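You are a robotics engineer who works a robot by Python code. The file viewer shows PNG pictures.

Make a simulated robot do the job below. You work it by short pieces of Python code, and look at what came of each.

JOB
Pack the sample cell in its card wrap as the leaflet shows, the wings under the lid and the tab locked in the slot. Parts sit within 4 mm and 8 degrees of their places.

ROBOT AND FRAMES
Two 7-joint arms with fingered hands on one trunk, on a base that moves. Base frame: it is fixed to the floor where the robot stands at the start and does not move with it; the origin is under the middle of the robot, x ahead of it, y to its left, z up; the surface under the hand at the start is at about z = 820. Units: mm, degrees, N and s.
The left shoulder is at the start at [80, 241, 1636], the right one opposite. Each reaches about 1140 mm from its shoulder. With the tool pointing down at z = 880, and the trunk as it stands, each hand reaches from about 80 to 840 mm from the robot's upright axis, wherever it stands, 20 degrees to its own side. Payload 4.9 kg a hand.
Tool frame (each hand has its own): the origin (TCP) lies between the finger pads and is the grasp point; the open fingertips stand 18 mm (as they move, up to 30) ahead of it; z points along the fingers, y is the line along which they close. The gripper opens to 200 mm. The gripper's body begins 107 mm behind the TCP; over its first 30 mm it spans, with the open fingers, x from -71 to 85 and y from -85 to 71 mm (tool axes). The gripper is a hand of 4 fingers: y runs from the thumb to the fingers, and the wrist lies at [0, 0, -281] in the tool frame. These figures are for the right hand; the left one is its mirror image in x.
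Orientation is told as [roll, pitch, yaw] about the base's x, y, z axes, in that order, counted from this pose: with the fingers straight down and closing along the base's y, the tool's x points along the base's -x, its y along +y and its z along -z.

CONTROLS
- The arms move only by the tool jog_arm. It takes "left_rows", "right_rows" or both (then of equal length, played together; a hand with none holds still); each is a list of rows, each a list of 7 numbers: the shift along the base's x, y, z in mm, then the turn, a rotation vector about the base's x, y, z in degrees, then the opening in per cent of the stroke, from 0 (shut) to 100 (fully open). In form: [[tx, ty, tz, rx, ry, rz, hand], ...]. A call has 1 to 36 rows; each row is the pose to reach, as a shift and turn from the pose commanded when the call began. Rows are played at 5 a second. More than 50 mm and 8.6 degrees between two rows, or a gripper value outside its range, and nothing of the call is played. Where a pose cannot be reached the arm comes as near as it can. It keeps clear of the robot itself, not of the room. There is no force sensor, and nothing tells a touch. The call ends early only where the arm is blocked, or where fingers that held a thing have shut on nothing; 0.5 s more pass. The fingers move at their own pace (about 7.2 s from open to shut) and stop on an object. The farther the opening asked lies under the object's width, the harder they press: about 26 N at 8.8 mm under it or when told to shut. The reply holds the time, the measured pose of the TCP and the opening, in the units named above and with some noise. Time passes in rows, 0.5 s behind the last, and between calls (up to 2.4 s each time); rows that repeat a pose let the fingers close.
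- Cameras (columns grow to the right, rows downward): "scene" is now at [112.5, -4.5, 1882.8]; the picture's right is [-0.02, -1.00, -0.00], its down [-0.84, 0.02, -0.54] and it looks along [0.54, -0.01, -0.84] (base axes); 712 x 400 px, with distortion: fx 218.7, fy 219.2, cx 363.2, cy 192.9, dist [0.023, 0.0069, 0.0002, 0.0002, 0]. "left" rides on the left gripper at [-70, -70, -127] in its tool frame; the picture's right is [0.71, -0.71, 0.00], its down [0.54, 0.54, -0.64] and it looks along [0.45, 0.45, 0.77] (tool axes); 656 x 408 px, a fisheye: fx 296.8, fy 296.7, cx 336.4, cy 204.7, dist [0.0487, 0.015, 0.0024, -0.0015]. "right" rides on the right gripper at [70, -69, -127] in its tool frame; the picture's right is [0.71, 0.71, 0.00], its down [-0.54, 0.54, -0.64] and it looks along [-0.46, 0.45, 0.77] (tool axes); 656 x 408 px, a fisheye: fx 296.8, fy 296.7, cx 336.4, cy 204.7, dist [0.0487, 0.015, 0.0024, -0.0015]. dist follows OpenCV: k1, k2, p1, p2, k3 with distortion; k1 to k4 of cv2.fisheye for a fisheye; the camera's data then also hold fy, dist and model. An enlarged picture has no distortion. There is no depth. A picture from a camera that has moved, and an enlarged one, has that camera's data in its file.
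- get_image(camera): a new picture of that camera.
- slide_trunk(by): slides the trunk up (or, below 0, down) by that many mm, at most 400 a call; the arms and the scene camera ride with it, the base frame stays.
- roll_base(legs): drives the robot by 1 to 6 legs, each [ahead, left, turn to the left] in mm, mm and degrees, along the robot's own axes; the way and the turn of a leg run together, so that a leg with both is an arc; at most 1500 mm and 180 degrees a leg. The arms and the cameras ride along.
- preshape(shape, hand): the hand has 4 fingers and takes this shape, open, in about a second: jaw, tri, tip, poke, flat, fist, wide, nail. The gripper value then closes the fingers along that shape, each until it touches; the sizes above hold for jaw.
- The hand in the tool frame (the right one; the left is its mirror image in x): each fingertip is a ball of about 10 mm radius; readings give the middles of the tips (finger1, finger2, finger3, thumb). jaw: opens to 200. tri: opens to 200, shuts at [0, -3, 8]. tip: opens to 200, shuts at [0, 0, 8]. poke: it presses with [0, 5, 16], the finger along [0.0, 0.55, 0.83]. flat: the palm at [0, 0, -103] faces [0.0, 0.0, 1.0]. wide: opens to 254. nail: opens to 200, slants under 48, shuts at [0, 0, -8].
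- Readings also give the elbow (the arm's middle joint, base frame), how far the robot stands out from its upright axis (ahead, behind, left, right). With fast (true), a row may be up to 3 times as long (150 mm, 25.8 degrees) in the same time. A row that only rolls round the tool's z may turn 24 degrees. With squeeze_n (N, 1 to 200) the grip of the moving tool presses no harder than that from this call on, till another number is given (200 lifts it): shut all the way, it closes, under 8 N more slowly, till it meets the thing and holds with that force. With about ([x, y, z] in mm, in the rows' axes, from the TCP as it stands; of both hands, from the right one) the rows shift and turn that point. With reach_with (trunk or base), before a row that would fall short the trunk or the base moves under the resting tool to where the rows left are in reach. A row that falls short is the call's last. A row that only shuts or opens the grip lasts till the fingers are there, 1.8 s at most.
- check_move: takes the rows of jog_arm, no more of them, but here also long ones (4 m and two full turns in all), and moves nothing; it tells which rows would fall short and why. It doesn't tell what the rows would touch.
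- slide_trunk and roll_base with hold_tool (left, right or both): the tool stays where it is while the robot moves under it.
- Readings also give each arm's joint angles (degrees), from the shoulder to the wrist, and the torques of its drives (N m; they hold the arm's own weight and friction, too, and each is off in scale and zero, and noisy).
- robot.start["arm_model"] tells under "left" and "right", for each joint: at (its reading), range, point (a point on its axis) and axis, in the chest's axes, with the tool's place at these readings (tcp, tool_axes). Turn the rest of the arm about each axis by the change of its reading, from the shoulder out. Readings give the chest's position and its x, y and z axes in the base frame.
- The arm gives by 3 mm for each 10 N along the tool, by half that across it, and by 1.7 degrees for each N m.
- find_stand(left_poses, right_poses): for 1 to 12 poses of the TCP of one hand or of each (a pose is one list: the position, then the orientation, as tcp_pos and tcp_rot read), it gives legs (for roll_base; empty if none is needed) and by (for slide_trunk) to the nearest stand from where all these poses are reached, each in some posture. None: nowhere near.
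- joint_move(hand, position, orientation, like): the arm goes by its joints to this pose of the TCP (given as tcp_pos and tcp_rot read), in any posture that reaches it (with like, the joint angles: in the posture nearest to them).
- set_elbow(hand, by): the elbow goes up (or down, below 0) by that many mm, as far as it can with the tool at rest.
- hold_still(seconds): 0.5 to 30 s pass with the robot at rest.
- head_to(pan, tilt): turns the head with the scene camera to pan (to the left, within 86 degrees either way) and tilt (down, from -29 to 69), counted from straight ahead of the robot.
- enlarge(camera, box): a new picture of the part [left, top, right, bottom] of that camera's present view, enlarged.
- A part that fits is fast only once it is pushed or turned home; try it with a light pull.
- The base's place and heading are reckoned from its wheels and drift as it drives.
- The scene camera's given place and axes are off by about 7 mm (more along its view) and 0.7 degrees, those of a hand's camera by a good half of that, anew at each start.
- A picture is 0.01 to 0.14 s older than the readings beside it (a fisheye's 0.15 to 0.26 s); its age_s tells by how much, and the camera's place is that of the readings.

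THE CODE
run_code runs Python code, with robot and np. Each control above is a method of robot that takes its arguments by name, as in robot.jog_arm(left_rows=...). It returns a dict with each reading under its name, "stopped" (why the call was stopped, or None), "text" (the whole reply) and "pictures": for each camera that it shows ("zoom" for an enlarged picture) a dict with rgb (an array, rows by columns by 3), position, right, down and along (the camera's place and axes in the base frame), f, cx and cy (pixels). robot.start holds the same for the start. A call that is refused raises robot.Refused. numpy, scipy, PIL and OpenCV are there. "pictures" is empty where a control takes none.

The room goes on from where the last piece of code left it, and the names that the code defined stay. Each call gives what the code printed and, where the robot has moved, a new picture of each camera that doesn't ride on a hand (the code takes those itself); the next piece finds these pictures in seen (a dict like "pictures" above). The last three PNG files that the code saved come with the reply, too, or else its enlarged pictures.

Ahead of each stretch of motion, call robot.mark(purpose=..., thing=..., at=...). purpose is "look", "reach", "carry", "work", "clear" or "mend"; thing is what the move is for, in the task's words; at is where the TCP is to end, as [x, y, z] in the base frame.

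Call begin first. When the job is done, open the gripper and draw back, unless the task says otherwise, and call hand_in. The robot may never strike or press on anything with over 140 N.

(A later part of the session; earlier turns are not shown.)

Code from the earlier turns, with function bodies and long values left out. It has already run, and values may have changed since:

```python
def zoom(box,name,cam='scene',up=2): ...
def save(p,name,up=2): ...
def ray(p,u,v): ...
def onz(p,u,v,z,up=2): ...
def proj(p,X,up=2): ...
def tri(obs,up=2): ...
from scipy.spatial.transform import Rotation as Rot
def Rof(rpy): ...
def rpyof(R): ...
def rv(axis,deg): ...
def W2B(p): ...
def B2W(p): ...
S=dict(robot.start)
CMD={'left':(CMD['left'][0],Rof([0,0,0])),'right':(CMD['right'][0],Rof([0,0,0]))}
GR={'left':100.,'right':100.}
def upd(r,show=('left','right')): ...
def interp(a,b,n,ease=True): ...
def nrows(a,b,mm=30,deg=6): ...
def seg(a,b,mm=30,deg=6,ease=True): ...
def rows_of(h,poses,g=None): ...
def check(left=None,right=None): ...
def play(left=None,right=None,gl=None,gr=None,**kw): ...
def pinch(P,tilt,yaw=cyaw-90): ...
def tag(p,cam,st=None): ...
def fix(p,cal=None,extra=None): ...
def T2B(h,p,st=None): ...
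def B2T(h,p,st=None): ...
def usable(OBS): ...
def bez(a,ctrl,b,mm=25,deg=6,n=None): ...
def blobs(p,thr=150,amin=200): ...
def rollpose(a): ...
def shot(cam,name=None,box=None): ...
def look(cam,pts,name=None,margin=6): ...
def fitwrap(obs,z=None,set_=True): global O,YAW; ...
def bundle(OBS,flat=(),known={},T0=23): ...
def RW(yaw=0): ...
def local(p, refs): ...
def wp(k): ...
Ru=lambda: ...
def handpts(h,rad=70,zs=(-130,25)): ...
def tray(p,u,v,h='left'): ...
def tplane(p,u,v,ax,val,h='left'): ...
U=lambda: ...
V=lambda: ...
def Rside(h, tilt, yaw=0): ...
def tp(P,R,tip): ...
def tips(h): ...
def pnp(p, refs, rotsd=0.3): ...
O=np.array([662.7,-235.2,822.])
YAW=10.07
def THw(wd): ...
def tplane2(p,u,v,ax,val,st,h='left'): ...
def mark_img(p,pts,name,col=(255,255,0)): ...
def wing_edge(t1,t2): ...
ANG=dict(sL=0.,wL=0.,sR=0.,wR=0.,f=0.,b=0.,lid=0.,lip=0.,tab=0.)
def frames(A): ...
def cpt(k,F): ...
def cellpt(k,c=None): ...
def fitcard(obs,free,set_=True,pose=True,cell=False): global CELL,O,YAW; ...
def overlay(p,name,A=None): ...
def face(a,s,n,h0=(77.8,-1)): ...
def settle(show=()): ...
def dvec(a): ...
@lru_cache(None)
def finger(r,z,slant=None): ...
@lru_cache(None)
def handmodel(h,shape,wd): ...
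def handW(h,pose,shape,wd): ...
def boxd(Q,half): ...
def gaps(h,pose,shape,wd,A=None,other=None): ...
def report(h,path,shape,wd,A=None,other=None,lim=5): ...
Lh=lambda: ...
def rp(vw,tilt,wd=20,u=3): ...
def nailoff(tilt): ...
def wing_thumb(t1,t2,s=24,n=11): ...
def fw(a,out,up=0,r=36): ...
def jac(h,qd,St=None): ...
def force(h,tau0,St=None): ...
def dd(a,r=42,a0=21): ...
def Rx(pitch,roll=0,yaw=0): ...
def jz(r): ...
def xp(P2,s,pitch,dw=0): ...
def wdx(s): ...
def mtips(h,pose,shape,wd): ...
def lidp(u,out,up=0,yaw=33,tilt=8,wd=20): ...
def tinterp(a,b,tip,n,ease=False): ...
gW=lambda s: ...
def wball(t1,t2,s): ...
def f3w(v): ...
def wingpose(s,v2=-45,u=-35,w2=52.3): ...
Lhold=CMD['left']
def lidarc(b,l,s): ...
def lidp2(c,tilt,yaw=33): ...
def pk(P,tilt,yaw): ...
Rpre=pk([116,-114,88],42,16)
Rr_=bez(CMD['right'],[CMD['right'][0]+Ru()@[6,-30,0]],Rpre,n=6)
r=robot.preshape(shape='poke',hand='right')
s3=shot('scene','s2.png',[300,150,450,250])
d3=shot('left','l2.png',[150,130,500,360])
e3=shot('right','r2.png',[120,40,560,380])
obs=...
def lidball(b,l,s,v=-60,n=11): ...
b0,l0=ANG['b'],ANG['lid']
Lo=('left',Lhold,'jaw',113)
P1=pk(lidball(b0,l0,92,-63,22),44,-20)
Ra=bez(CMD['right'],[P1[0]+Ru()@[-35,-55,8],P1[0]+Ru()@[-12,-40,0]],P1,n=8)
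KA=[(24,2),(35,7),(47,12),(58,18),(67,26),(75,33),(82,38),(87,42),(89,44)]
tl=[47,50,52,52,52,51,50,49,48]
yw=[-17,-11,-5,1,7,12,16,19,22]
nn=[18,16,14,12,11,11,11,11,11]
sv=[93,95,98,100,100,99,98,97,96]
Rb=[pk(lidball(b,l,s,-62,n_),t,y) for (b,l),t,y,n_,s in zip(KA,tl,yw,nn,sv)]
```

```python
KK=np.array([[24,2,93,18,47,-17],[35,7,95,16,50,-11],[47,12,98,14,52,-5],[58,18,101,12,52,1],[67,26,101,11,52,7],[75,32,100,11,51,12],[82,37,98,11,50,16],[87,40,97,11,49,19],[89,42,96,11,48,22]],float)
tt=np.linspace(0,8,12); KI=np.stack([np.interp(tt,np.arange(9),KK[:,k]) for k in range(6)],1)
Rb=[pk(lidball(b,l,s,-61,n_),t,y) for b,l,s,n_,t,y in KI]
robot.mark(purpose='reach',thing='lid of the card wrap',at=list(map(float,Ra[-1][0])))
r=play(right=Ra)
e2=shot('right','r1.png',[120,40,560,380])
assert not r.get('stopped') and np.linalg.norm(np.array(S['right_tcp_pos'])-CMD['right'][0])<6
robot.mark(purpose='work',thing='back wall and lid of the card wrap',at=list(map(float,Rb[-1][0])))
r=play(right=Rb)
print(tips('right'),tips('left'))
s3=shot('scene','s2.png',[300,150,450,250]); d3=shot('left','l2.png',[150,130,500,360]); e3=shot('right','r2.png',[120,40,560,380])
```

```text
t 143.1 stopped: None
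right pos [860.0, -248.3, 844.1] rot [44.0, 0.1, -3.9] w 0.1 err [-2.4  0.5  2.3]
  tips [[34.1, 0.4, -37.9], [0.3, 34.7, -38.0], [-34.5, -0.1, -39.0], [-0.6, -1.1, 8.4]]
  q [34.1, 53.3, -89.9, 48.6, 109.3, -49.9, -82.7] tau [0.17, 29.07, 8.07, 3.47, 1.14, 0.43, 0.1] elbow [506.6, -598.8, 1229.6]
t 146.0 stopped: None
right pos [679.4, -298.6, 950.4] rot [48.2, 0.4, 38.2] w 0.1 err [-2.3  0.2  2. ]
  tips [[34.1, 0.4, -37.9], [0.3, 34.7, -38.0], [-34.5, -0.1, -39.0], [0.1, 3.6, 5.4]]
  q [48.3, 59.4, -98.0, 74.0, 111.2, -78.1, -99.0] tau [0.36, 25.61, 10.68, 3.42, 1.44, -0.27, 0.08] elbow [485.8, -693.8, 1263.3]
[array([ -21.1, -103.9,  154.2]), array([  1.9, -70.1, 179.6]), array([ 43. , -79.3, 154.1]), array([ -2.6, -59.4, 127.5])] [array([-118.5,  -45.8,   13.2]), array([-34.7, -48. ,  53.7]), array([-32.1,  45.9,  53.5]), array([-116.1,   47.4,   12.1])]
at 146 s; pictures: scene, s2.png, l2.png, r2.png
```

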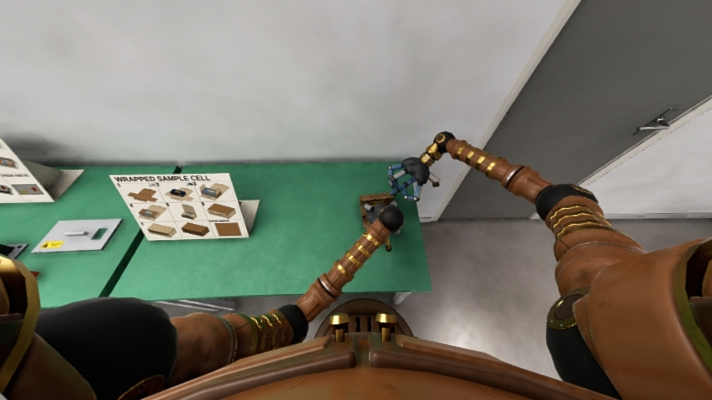

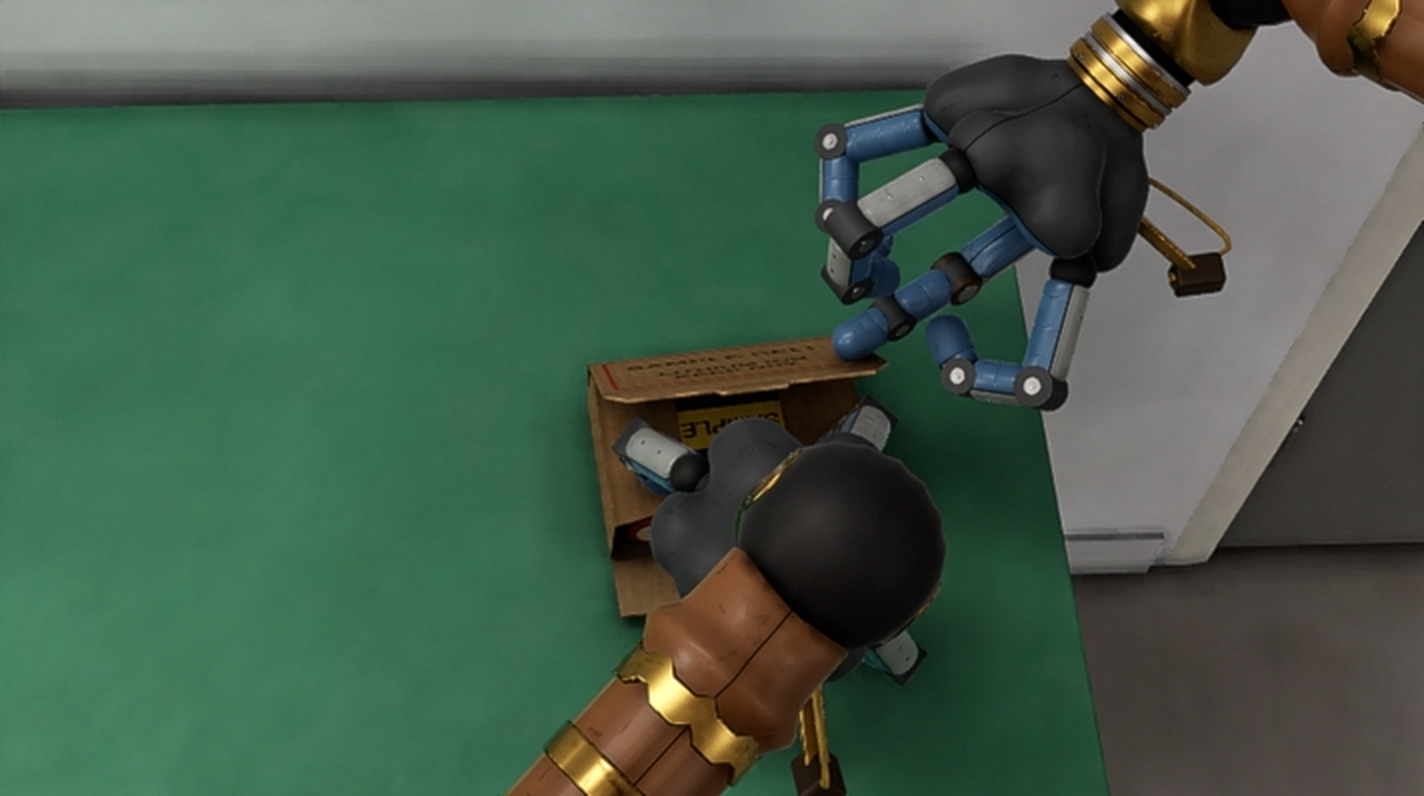

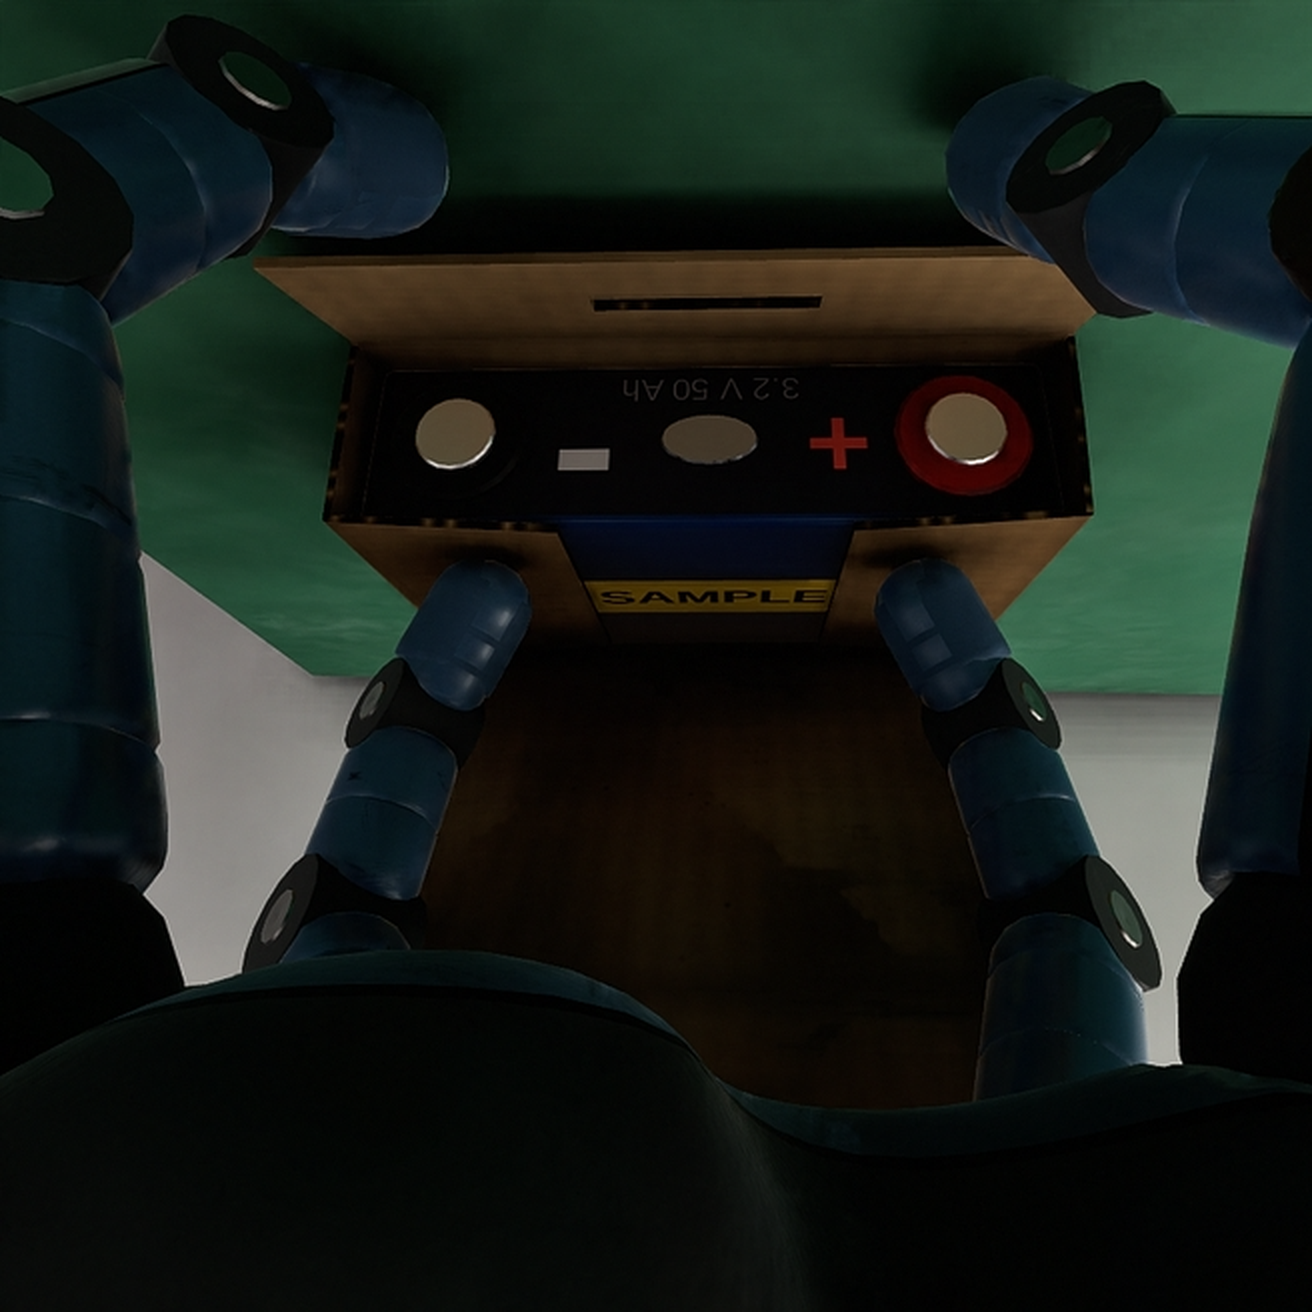

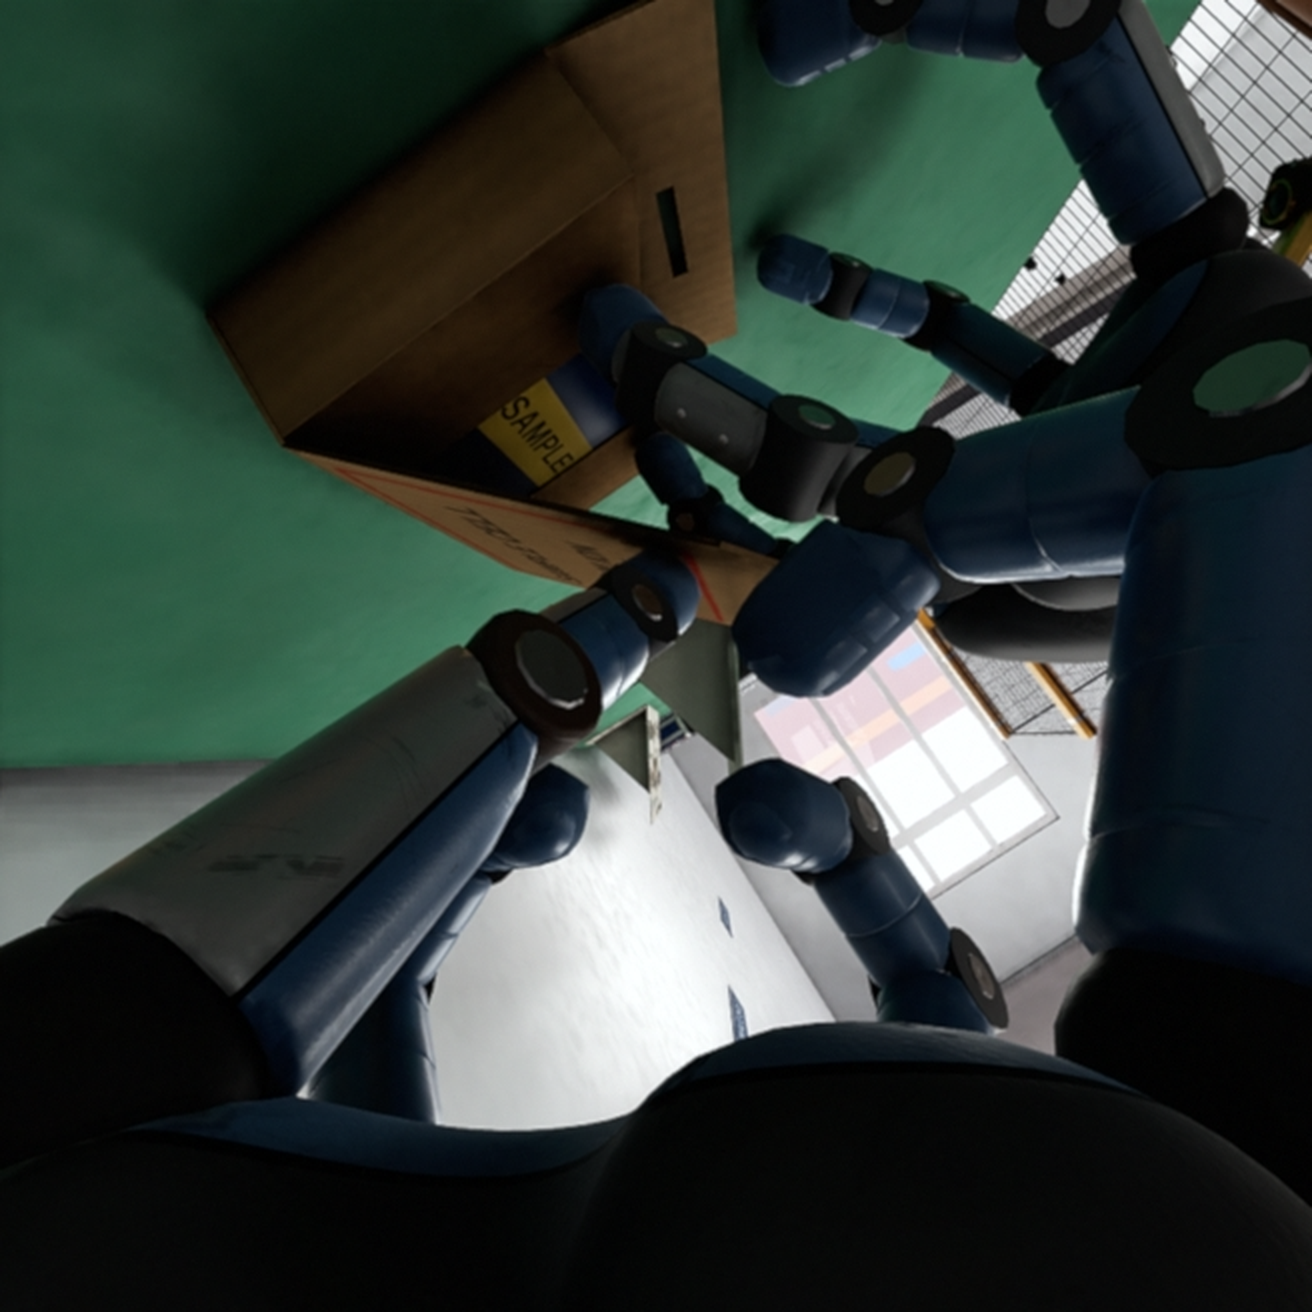

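```python
obs=[('wRf-',d3,(556,532)),('backR.',e3,(283,443)),('sRf-',e3,(635,177)),('fL',e3,(737,334)),
 ('lipL',s3,(628,402)),('lidL',s3,(602,396)),('tabL',s3,(723,394)),('tabR',s3,(784,389)),('lipR',s3,(873,374)),('lidR',s3,(886,364)),('fL',s3,(621,616)),('backL.',s3,(589,365)),
 ('fR',d3,(254,269)),('slot1',d3,(592,299)),('slot4',d3,(823,296)),('sRf-',d3,(321,521)),('sLf-',d3,(1094,514))]
ANG.update(b=89,lid=42); fitcard(obs,['b','lid'],pose=False)
def Rp(pitch,yaw=0): return rv([0,0,1],yaw)@rv(V(),-pitch)@RW(-90)
PKL=np.array([-0.3,2,6.3])
def lp(P,pitch,yaw=0): return tp(P,Rp(pitch,yaw),PKL)
Lpre=lp([-168,0,78],14)
l1=(Lhold[0]+[0,0,0.5],Lhold[1])
L=[(Lhold[0]-[0,0,5],Lhold[1]),l1]+[(l1[0]+Ru()@[-d,0,h],l1[1]) for d,h in ((8,0.5),(22,2),(42,5),(64,10))]
L+=interp(L[-1],Lpre,7,False)
els=[47,45,43,39,33,25,17,10,5,2,0,0,0]; prs=[0]*10+[0,5,10]
Rr_=[pk(lidball(90,90-e,np.interp(e,[0,48],[91,96]),np.interp(e,[0,48],[-56,-61]))-[0,0,p_],np.interp(e,[0,48],[41,48]),np.interp(e,[0,48],[28,22])) for e,p_ in zip(els,prs)]
As=[dict(ANG,b=90,lid=90-e) for e in els]
report('left',L,'jaw',113,As,[('right',p_,'poke',20) for p_ in Rr_],lim=12)
report('right',Rr_[:11],'poke',20,As[:11],None,lim=6)
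check(left=L,right=Rr_)
```

```text
pose d [-0.  0. -0.] cell [ 3.6  0.2 -0.3] {'b': (89.8, 0.9), 'lid': (41.3, 1.1)} cam shifts {('left', 146.0): array([-0.5,  0.8, -0.7]), ('right', 146.0): array([-0.5,  1.4,  0.4]), ('scene', 146.0): array([ 0.1,  0.3, -0.2])} worst sRf- 3.7
left f2.tip-wR -3.5@0; f3.tip-wL -3.1@0; f2.tip-cell -3.0@0; f3.tip-cell -2.7@0; f1.tip-table 2.0@0; f2.dist-wR 2.0@0; th.tip-table 2.3@0; f3.dist-wL 2.4@0; f2.dist-cell 2.5@0; f3.dist-cell 2.9@0; f3.prox-lip 5.2@1; f1.dist-table 5.7@0; th.dist-table 6.0@0; f3.mid-lip 7.1@1; f2.prox-lip 7.9@1; f3.mid-lid 9.5@1; f2.mid-lip 10.0@1; f2.tip-lip 10.2@7; f2.tip-tab 10.4@7; f2.dist-lip 11.2@7; f2.mid-otherhand 21.5@1; f2.prox-otherhand 26.5@1
right th.tip-lid 0.0@8; th.dist-lid 3.1@10; th.tip-wR 4.5@10; th.tip-cell 5.2@10
every row is in reach
left fingertips at the last pose, as now bent (base frame): [[517.0, -346.0, 898.0], [560.0, -264.0, 913.0], [480.0, -219.0, 898.0], [437.0, -300.0, 882.0]]
right fingertips at the last pose, as now bent (base frame): [[637.0, -346.0, 901.0], [643.0, -303.0, 924.0], [686.0, -299.0, 901.0], [639.0, -299.0, 871.0]]
at 146 s; pictures: scene
```

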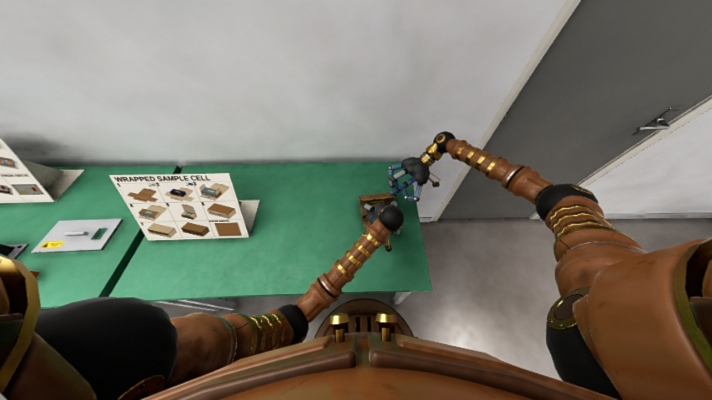

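```python
tauR0=np.array(S['right_joint torques'])
robot.mark(purpose='work',thing='lid of the card wrap',at=list(map(float,Rr_[-1][0])))
r=play(left=L,right=Rr_)
r=robot.preshape(shape='poke',hand='left'); GR['left']=100; upd(r,('left',))
print(tips('right'),tips('left'),force('right',tauR0))
s3=shot('scene','s2.png',[310,165,440,245]); d3=shot('left','l2.png'); e3=shot('right','r2.png',[120,40,560,380])
```

```text
t 149.3 stopped: None
left pos [496.2, -283.6, 904.9] rot [14.1, 0.0, -73.8] w 112.4 err [-0.3 -0.2 -0.7]
  tips [[-65.5, -0.1, 7.7], [0.2, 65.9, 7.9], [66.8, -0.3, 8.1], [0.3, -66.2, 8.6]]
  q [-25.3, 1.9, -24.8, 112.0, -11.4, -105.3, 52.8] tau [2.32, 10.26, 3.65, 12.69, -0.16, 0.42, -0.56] elbow [127.5, -44.2, 1049.7]
right pos [645.2, -306.5, 875.5] rot [41.4, 0.1, 44.1] w 0.1 err [ 0.4 -2.8  5.1]
  tips [[34.1, 0.4, -37.9], [0.3, 34.7, -38.0], [-34.5, -0.1, -39.0], [-0.2, 5.4, 4.8]]
  q [48.2, 56.9, -103.3, 74.8, 102.7, -74.7, -101.8] tau [-0.82, 19.31, 7.21, 2.81, 0.49, 0.28, 0.11] elbow [474.2, -686.2, 1245.8]
t 150.9 stopped: None
left pos [496.0, -283.3, 905.1] rot [14.1, 0.0, -73.9] w 0.1 err [-0.5  0.1 -0.5]
  tips [[-32.3, -0.1, -37.5], [0.6, 32.8, -36.2], [31.7, 0.5, -35.6], [-0.1, 1.6, 6.6]]
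  q [-25.3, 1.9, -24.8, 111.9, -11.4, -105.3, 52.7] tau [2.13, 9.76, 3.49, 12.02, -0.11, 0.57, -0.67] elbow [129.0, -42.4, 1052.4]
[array([ -53.3, -100.3,   84.9]), array([-35.4, -61.9, 107.7]), array([  7.9, -69.2,  85.3]), array([-38.6, -56.6,  54.1])] [array([-181.2,  -31.7,  119.4]), array([-149. ,    1.1,  126.2]), array([-180.1,   32.3,  117.7]), array([-168.8,    0.5,   77.1])] (array([  1.8,   2.9, -16.2]), array([ 0.7, -1.7,  0.8,  0.4, -0.3, -0.1,  0. ]))
at 151 s; pictures: scene, s2.png, l2.png, r2.png
```

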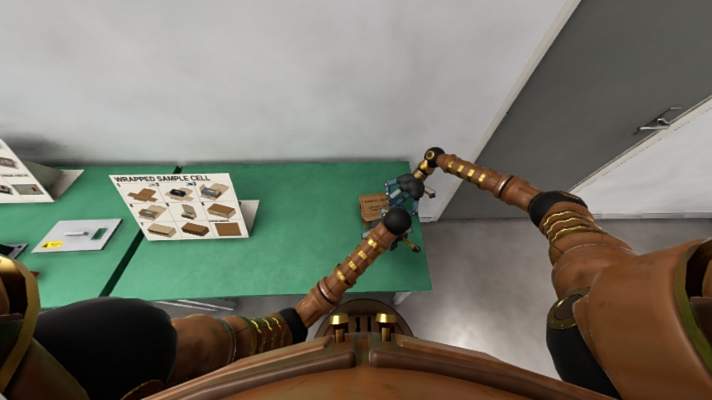

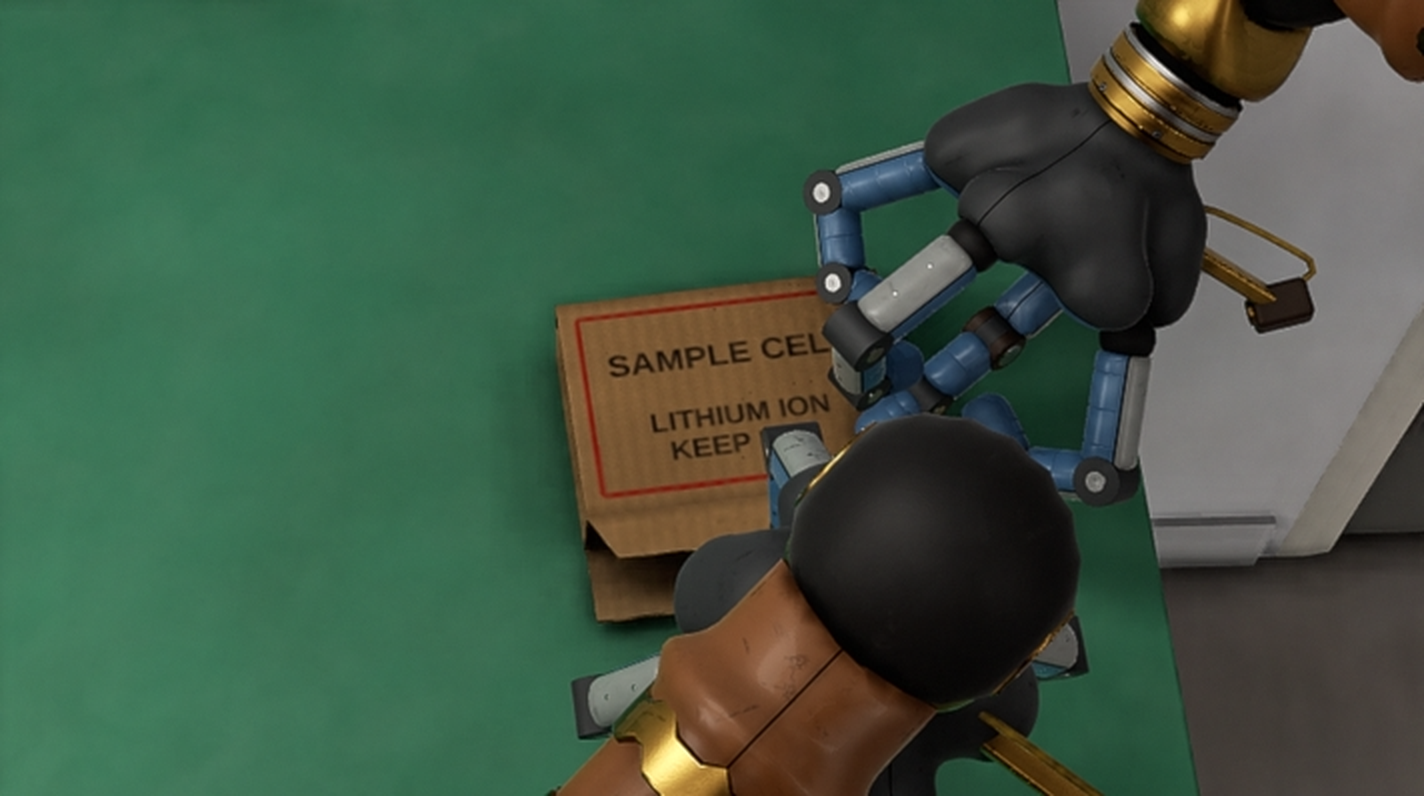

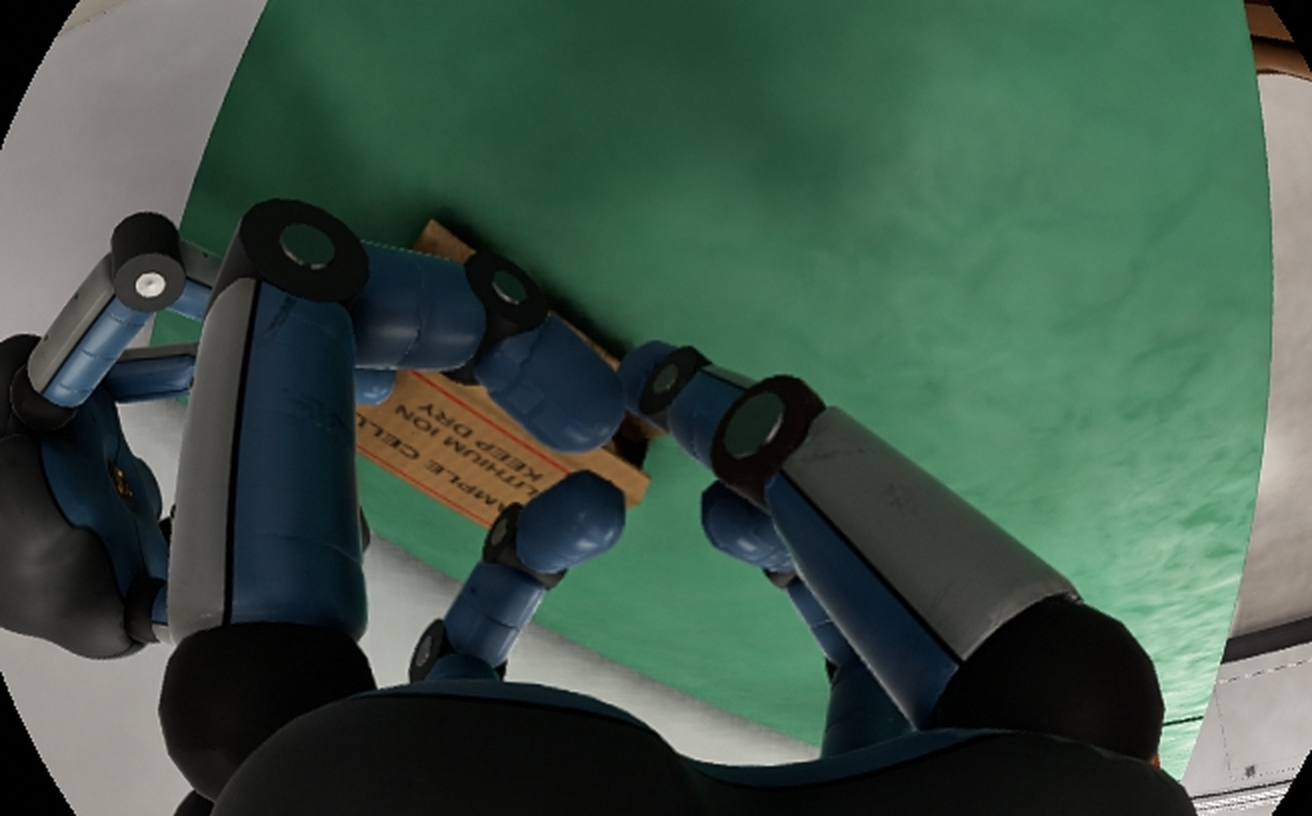

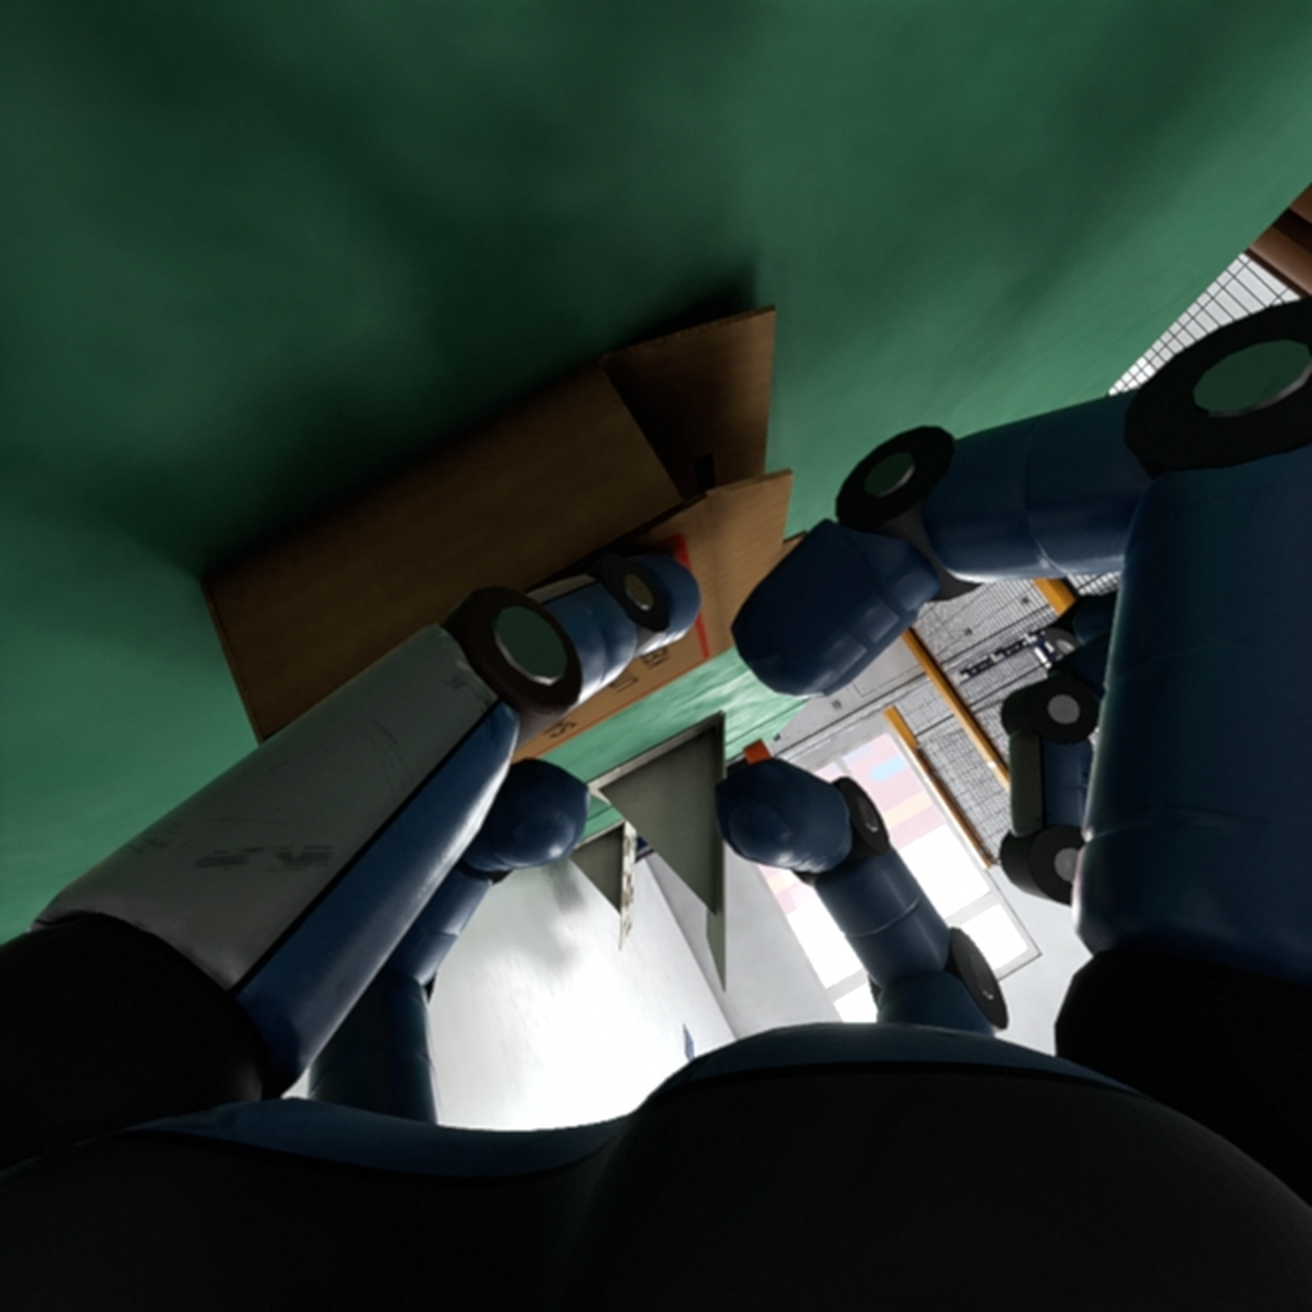

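```python
ANG.update(b=90,lid=90)
obs=[('lipR-',e3,(793,477)),('lidR-',e3,(705,497)),('fR',e3,(776,312)),('backR-',e3,(257,741)),
 ('lipL-',s3,(617,557)),('lidL-',s3,(588,519)),('backL-',s3,(556,306)),('fL-',s3,(597,622))]
fitcard(obs,['b','lid','lip'],pose=True,set_=False)
P_,Rr2,N_=handW('right',(np.array(S['right_tcp_pos']),Rof(S['right_tcp_rot'])),'poke',20)
mark_img(s3,[(W2B(a),b) for a,b in list(zip(P_,Rr2))[::2]],'o1.png')
def Rp(pitch,yaw=0,lean=0): return rv([0,0,1],yaw)@rv(U(),-lean)@rv(V(),-pitch)@RW(-90)
def lp(P,pitch,yaw=0,lean=0): return tp(P,Rp(pitch,yaw,lean),PKL)
Ro=('right',(np.array(S['right_tcp_pos']),Rof(S['right_tcp_rot'])),'poke',20)
for lean in (0,8,14):
  for P,pt in (([-91,4,62],14),([-91,4,21],12),([-86,4,30],30),([-80,4,38],48)):
    print(lean,P,pt,end=' '); report('left',[lp(P,pt,0,lean)],'poke',20,dict(ANG,lip=0,tab=170),Ro,lim=8)
print(finger(32,-35),finger(-2,6))
```

```text
pose d [-1.5 -0.3 -0.7] cell [ 3.6  0.2 -0.3] {'b': (89.1, 0.6), 'lid': (91.6, 0.7), 'lip': (-4.5, 1.8)} cam shifts {('right', 150.9): array([ 1.3,  2.4, -1. ]), ('scene', 150.9): array([-0.2, -0.4, -0.1])} worst lidL- 2.5
0 [-91, 4, 62] 14 left f2.prox-otherhand 17.7@0; f2.mid-otherhand 22.5@0
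0 [-91, 4, 21] 12 left th.tip-f 0.8@0; body-otherhand 1.8@0; th.dist-f 5.7@0; f1.mid-otherhand 14.9@0; f2.prox-otherhand 18.3@0; f1.prox-otherhand 18.4@0
0 [-86, 4, 30] 30 left th.dist-tab 2.3@0; th.dist-lip 2.4@0; th.tip-tab 3.9@0; th.tip-lip 4.0@0; f2.prox-otherhand 19.0@0; f2.mid-otherhand 21.2@0
0 [-80, 4, 38] 48 left th.tip-tab -5.2@0; th.dist-tab -5.1@0; th.tip-lip -5.0@0; th.dist-lip -5.0@0
8 [-91, 4, 62] 14 left 
8 [-91, 4, 21] 12 left th.tip-f 0.8@0; th.dist-f 5.6@0; body-otherhand 14.5@0
8 [-86, 4, 30] 30 left th.dist-tab 2.4@0; th.dist-lip 2.5@0; th.tip-lip 4.0@0; th.tip-tab 4.0@0
8 [-80, 4, 38] 48 left th.tip-tab -5.2@0; th.dist-tab -5.1@0; th.tip-lip -5.0@0; th.dist-lip -5.0@0
14 [-91, 4, 62] 14 left 
14 [-91, 4, 21] 12 left th.tip-f 0.7@0; th.dist-f 5.4@0
14 [-86, 4, 30] 30 left th.dist-tab 2.4@0; th.dist-lip 2.6@0; th.tip-lip 4.0@0; th.tip-tab 4.0@0
14 [-80, 4, 38] 48 left th.tip-tab -5.1@0; th.dist-tab -5.1@0; th.tip-lip -4.9@0; th.dist-lip -4.9@0
[array([  55., -120.]), array([ 88.3, -56.2]), array([ 57.4, -29.3]), array([ 32., -35.])] [array([  55., -120.]), array([ 19.5, -57.4]), array([  4.8, -19.1]), array([-2.,  6.])]
at 151 s; pictures: o1.png
```

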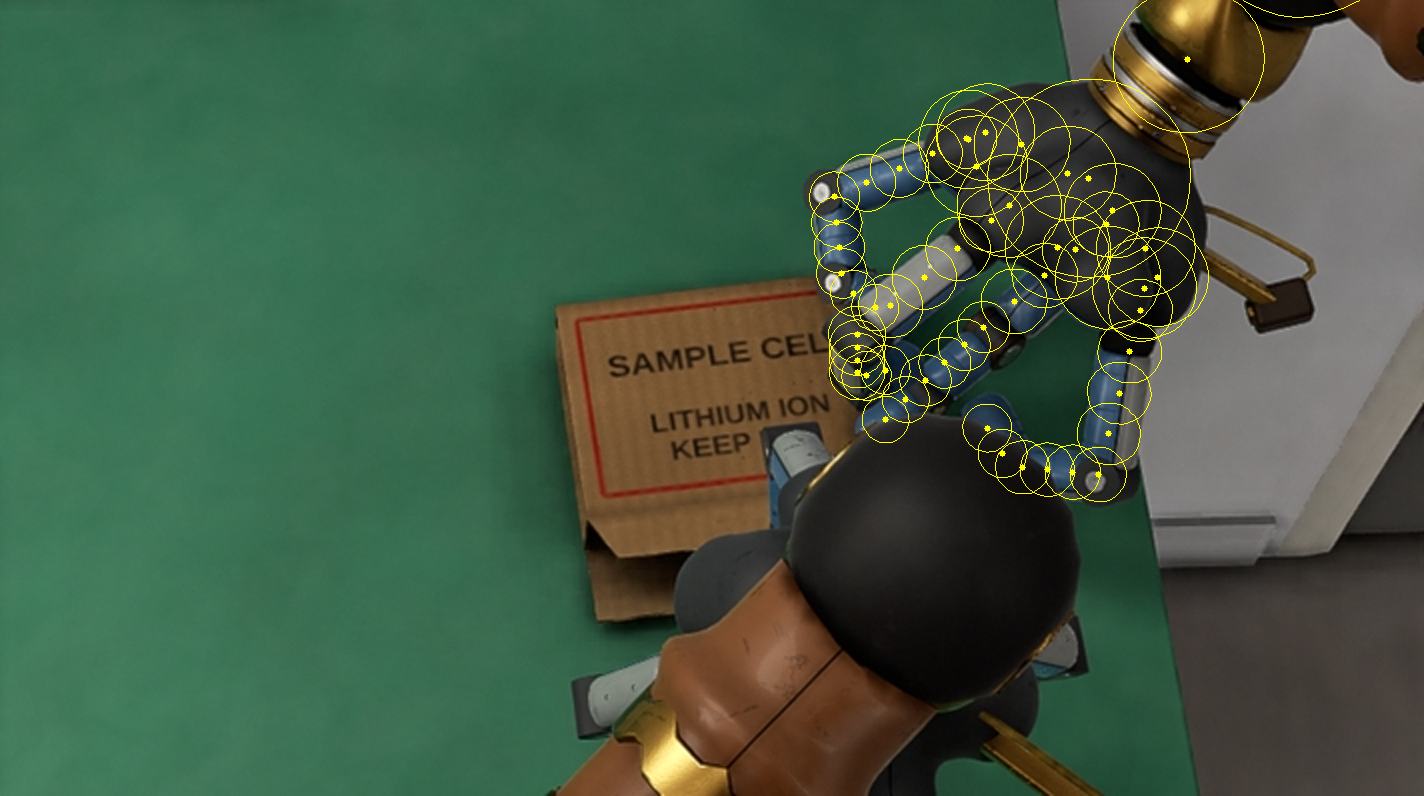

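```python
_f0=finger
def finger(r,z,slant=None):
    if (r,z)==(-2,6): return [np.array(a,float) for a in ((55,-120),(31,-52),(12.3,-15.6),(-2,6))]
    if (r,z)==(32,-35): return [np.array(a,float) for a in ((55,-120),(91,-57),(59,-30),(33,-37))]
    return _f0(r,z,slant)
handmodel.cache_clear()
Lh_=lp([-93,3,61],18,0,12)
L=bez(CMD['left'],[Lh_[0]+Ru()@[-15,0,14]],Lh_,n=6)
report('left',L,'poke',20,None,Ro,lim=10)
robot.mark(purpose='reach',thing='tab of the card wrap',at=list(map(float,L[-1][0])))
r=play(left=L)
print(tips('left'))
s3=shot('scene','s2.png',[340,180,420,230]); e3=shot('right','r2.png',[300,130,450,270]); d3=shot('left','l2.png',[200,90,420,280])
```

```text
left th.tip-tab 6.3@5
t 152.6 stopped: None
left pos [567.0, -258.3, 888.0] rot [18.0, -12.0, -73.9] w 0.1 err [-0.   0.4 -0.2]
  tips [[-35.0, -0.5, -39.2], [0.0, 33.8, -37.8], [34.4, 0.1, -38.8], [-0.8, 0.0, 8.2]]
  q [-19.6, -0.5, -19.3, 110.2, -4.8, -88.6, 46.4] tau [3.27, 9.72, 3.92, 12.92, -0.04, 1.06, -0.58] elbow [113.5, -30.0, 1046.9]
[array([-109.4,  -21.7,  109.6]), array([-76.3,  14.4, 111.4]), array([-108.6,   46.1,   95. ]), array([-94.3,   2.4,  58.5])]
at 153 s; pictures: scene, s2.png, r2.png, l2.png
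```

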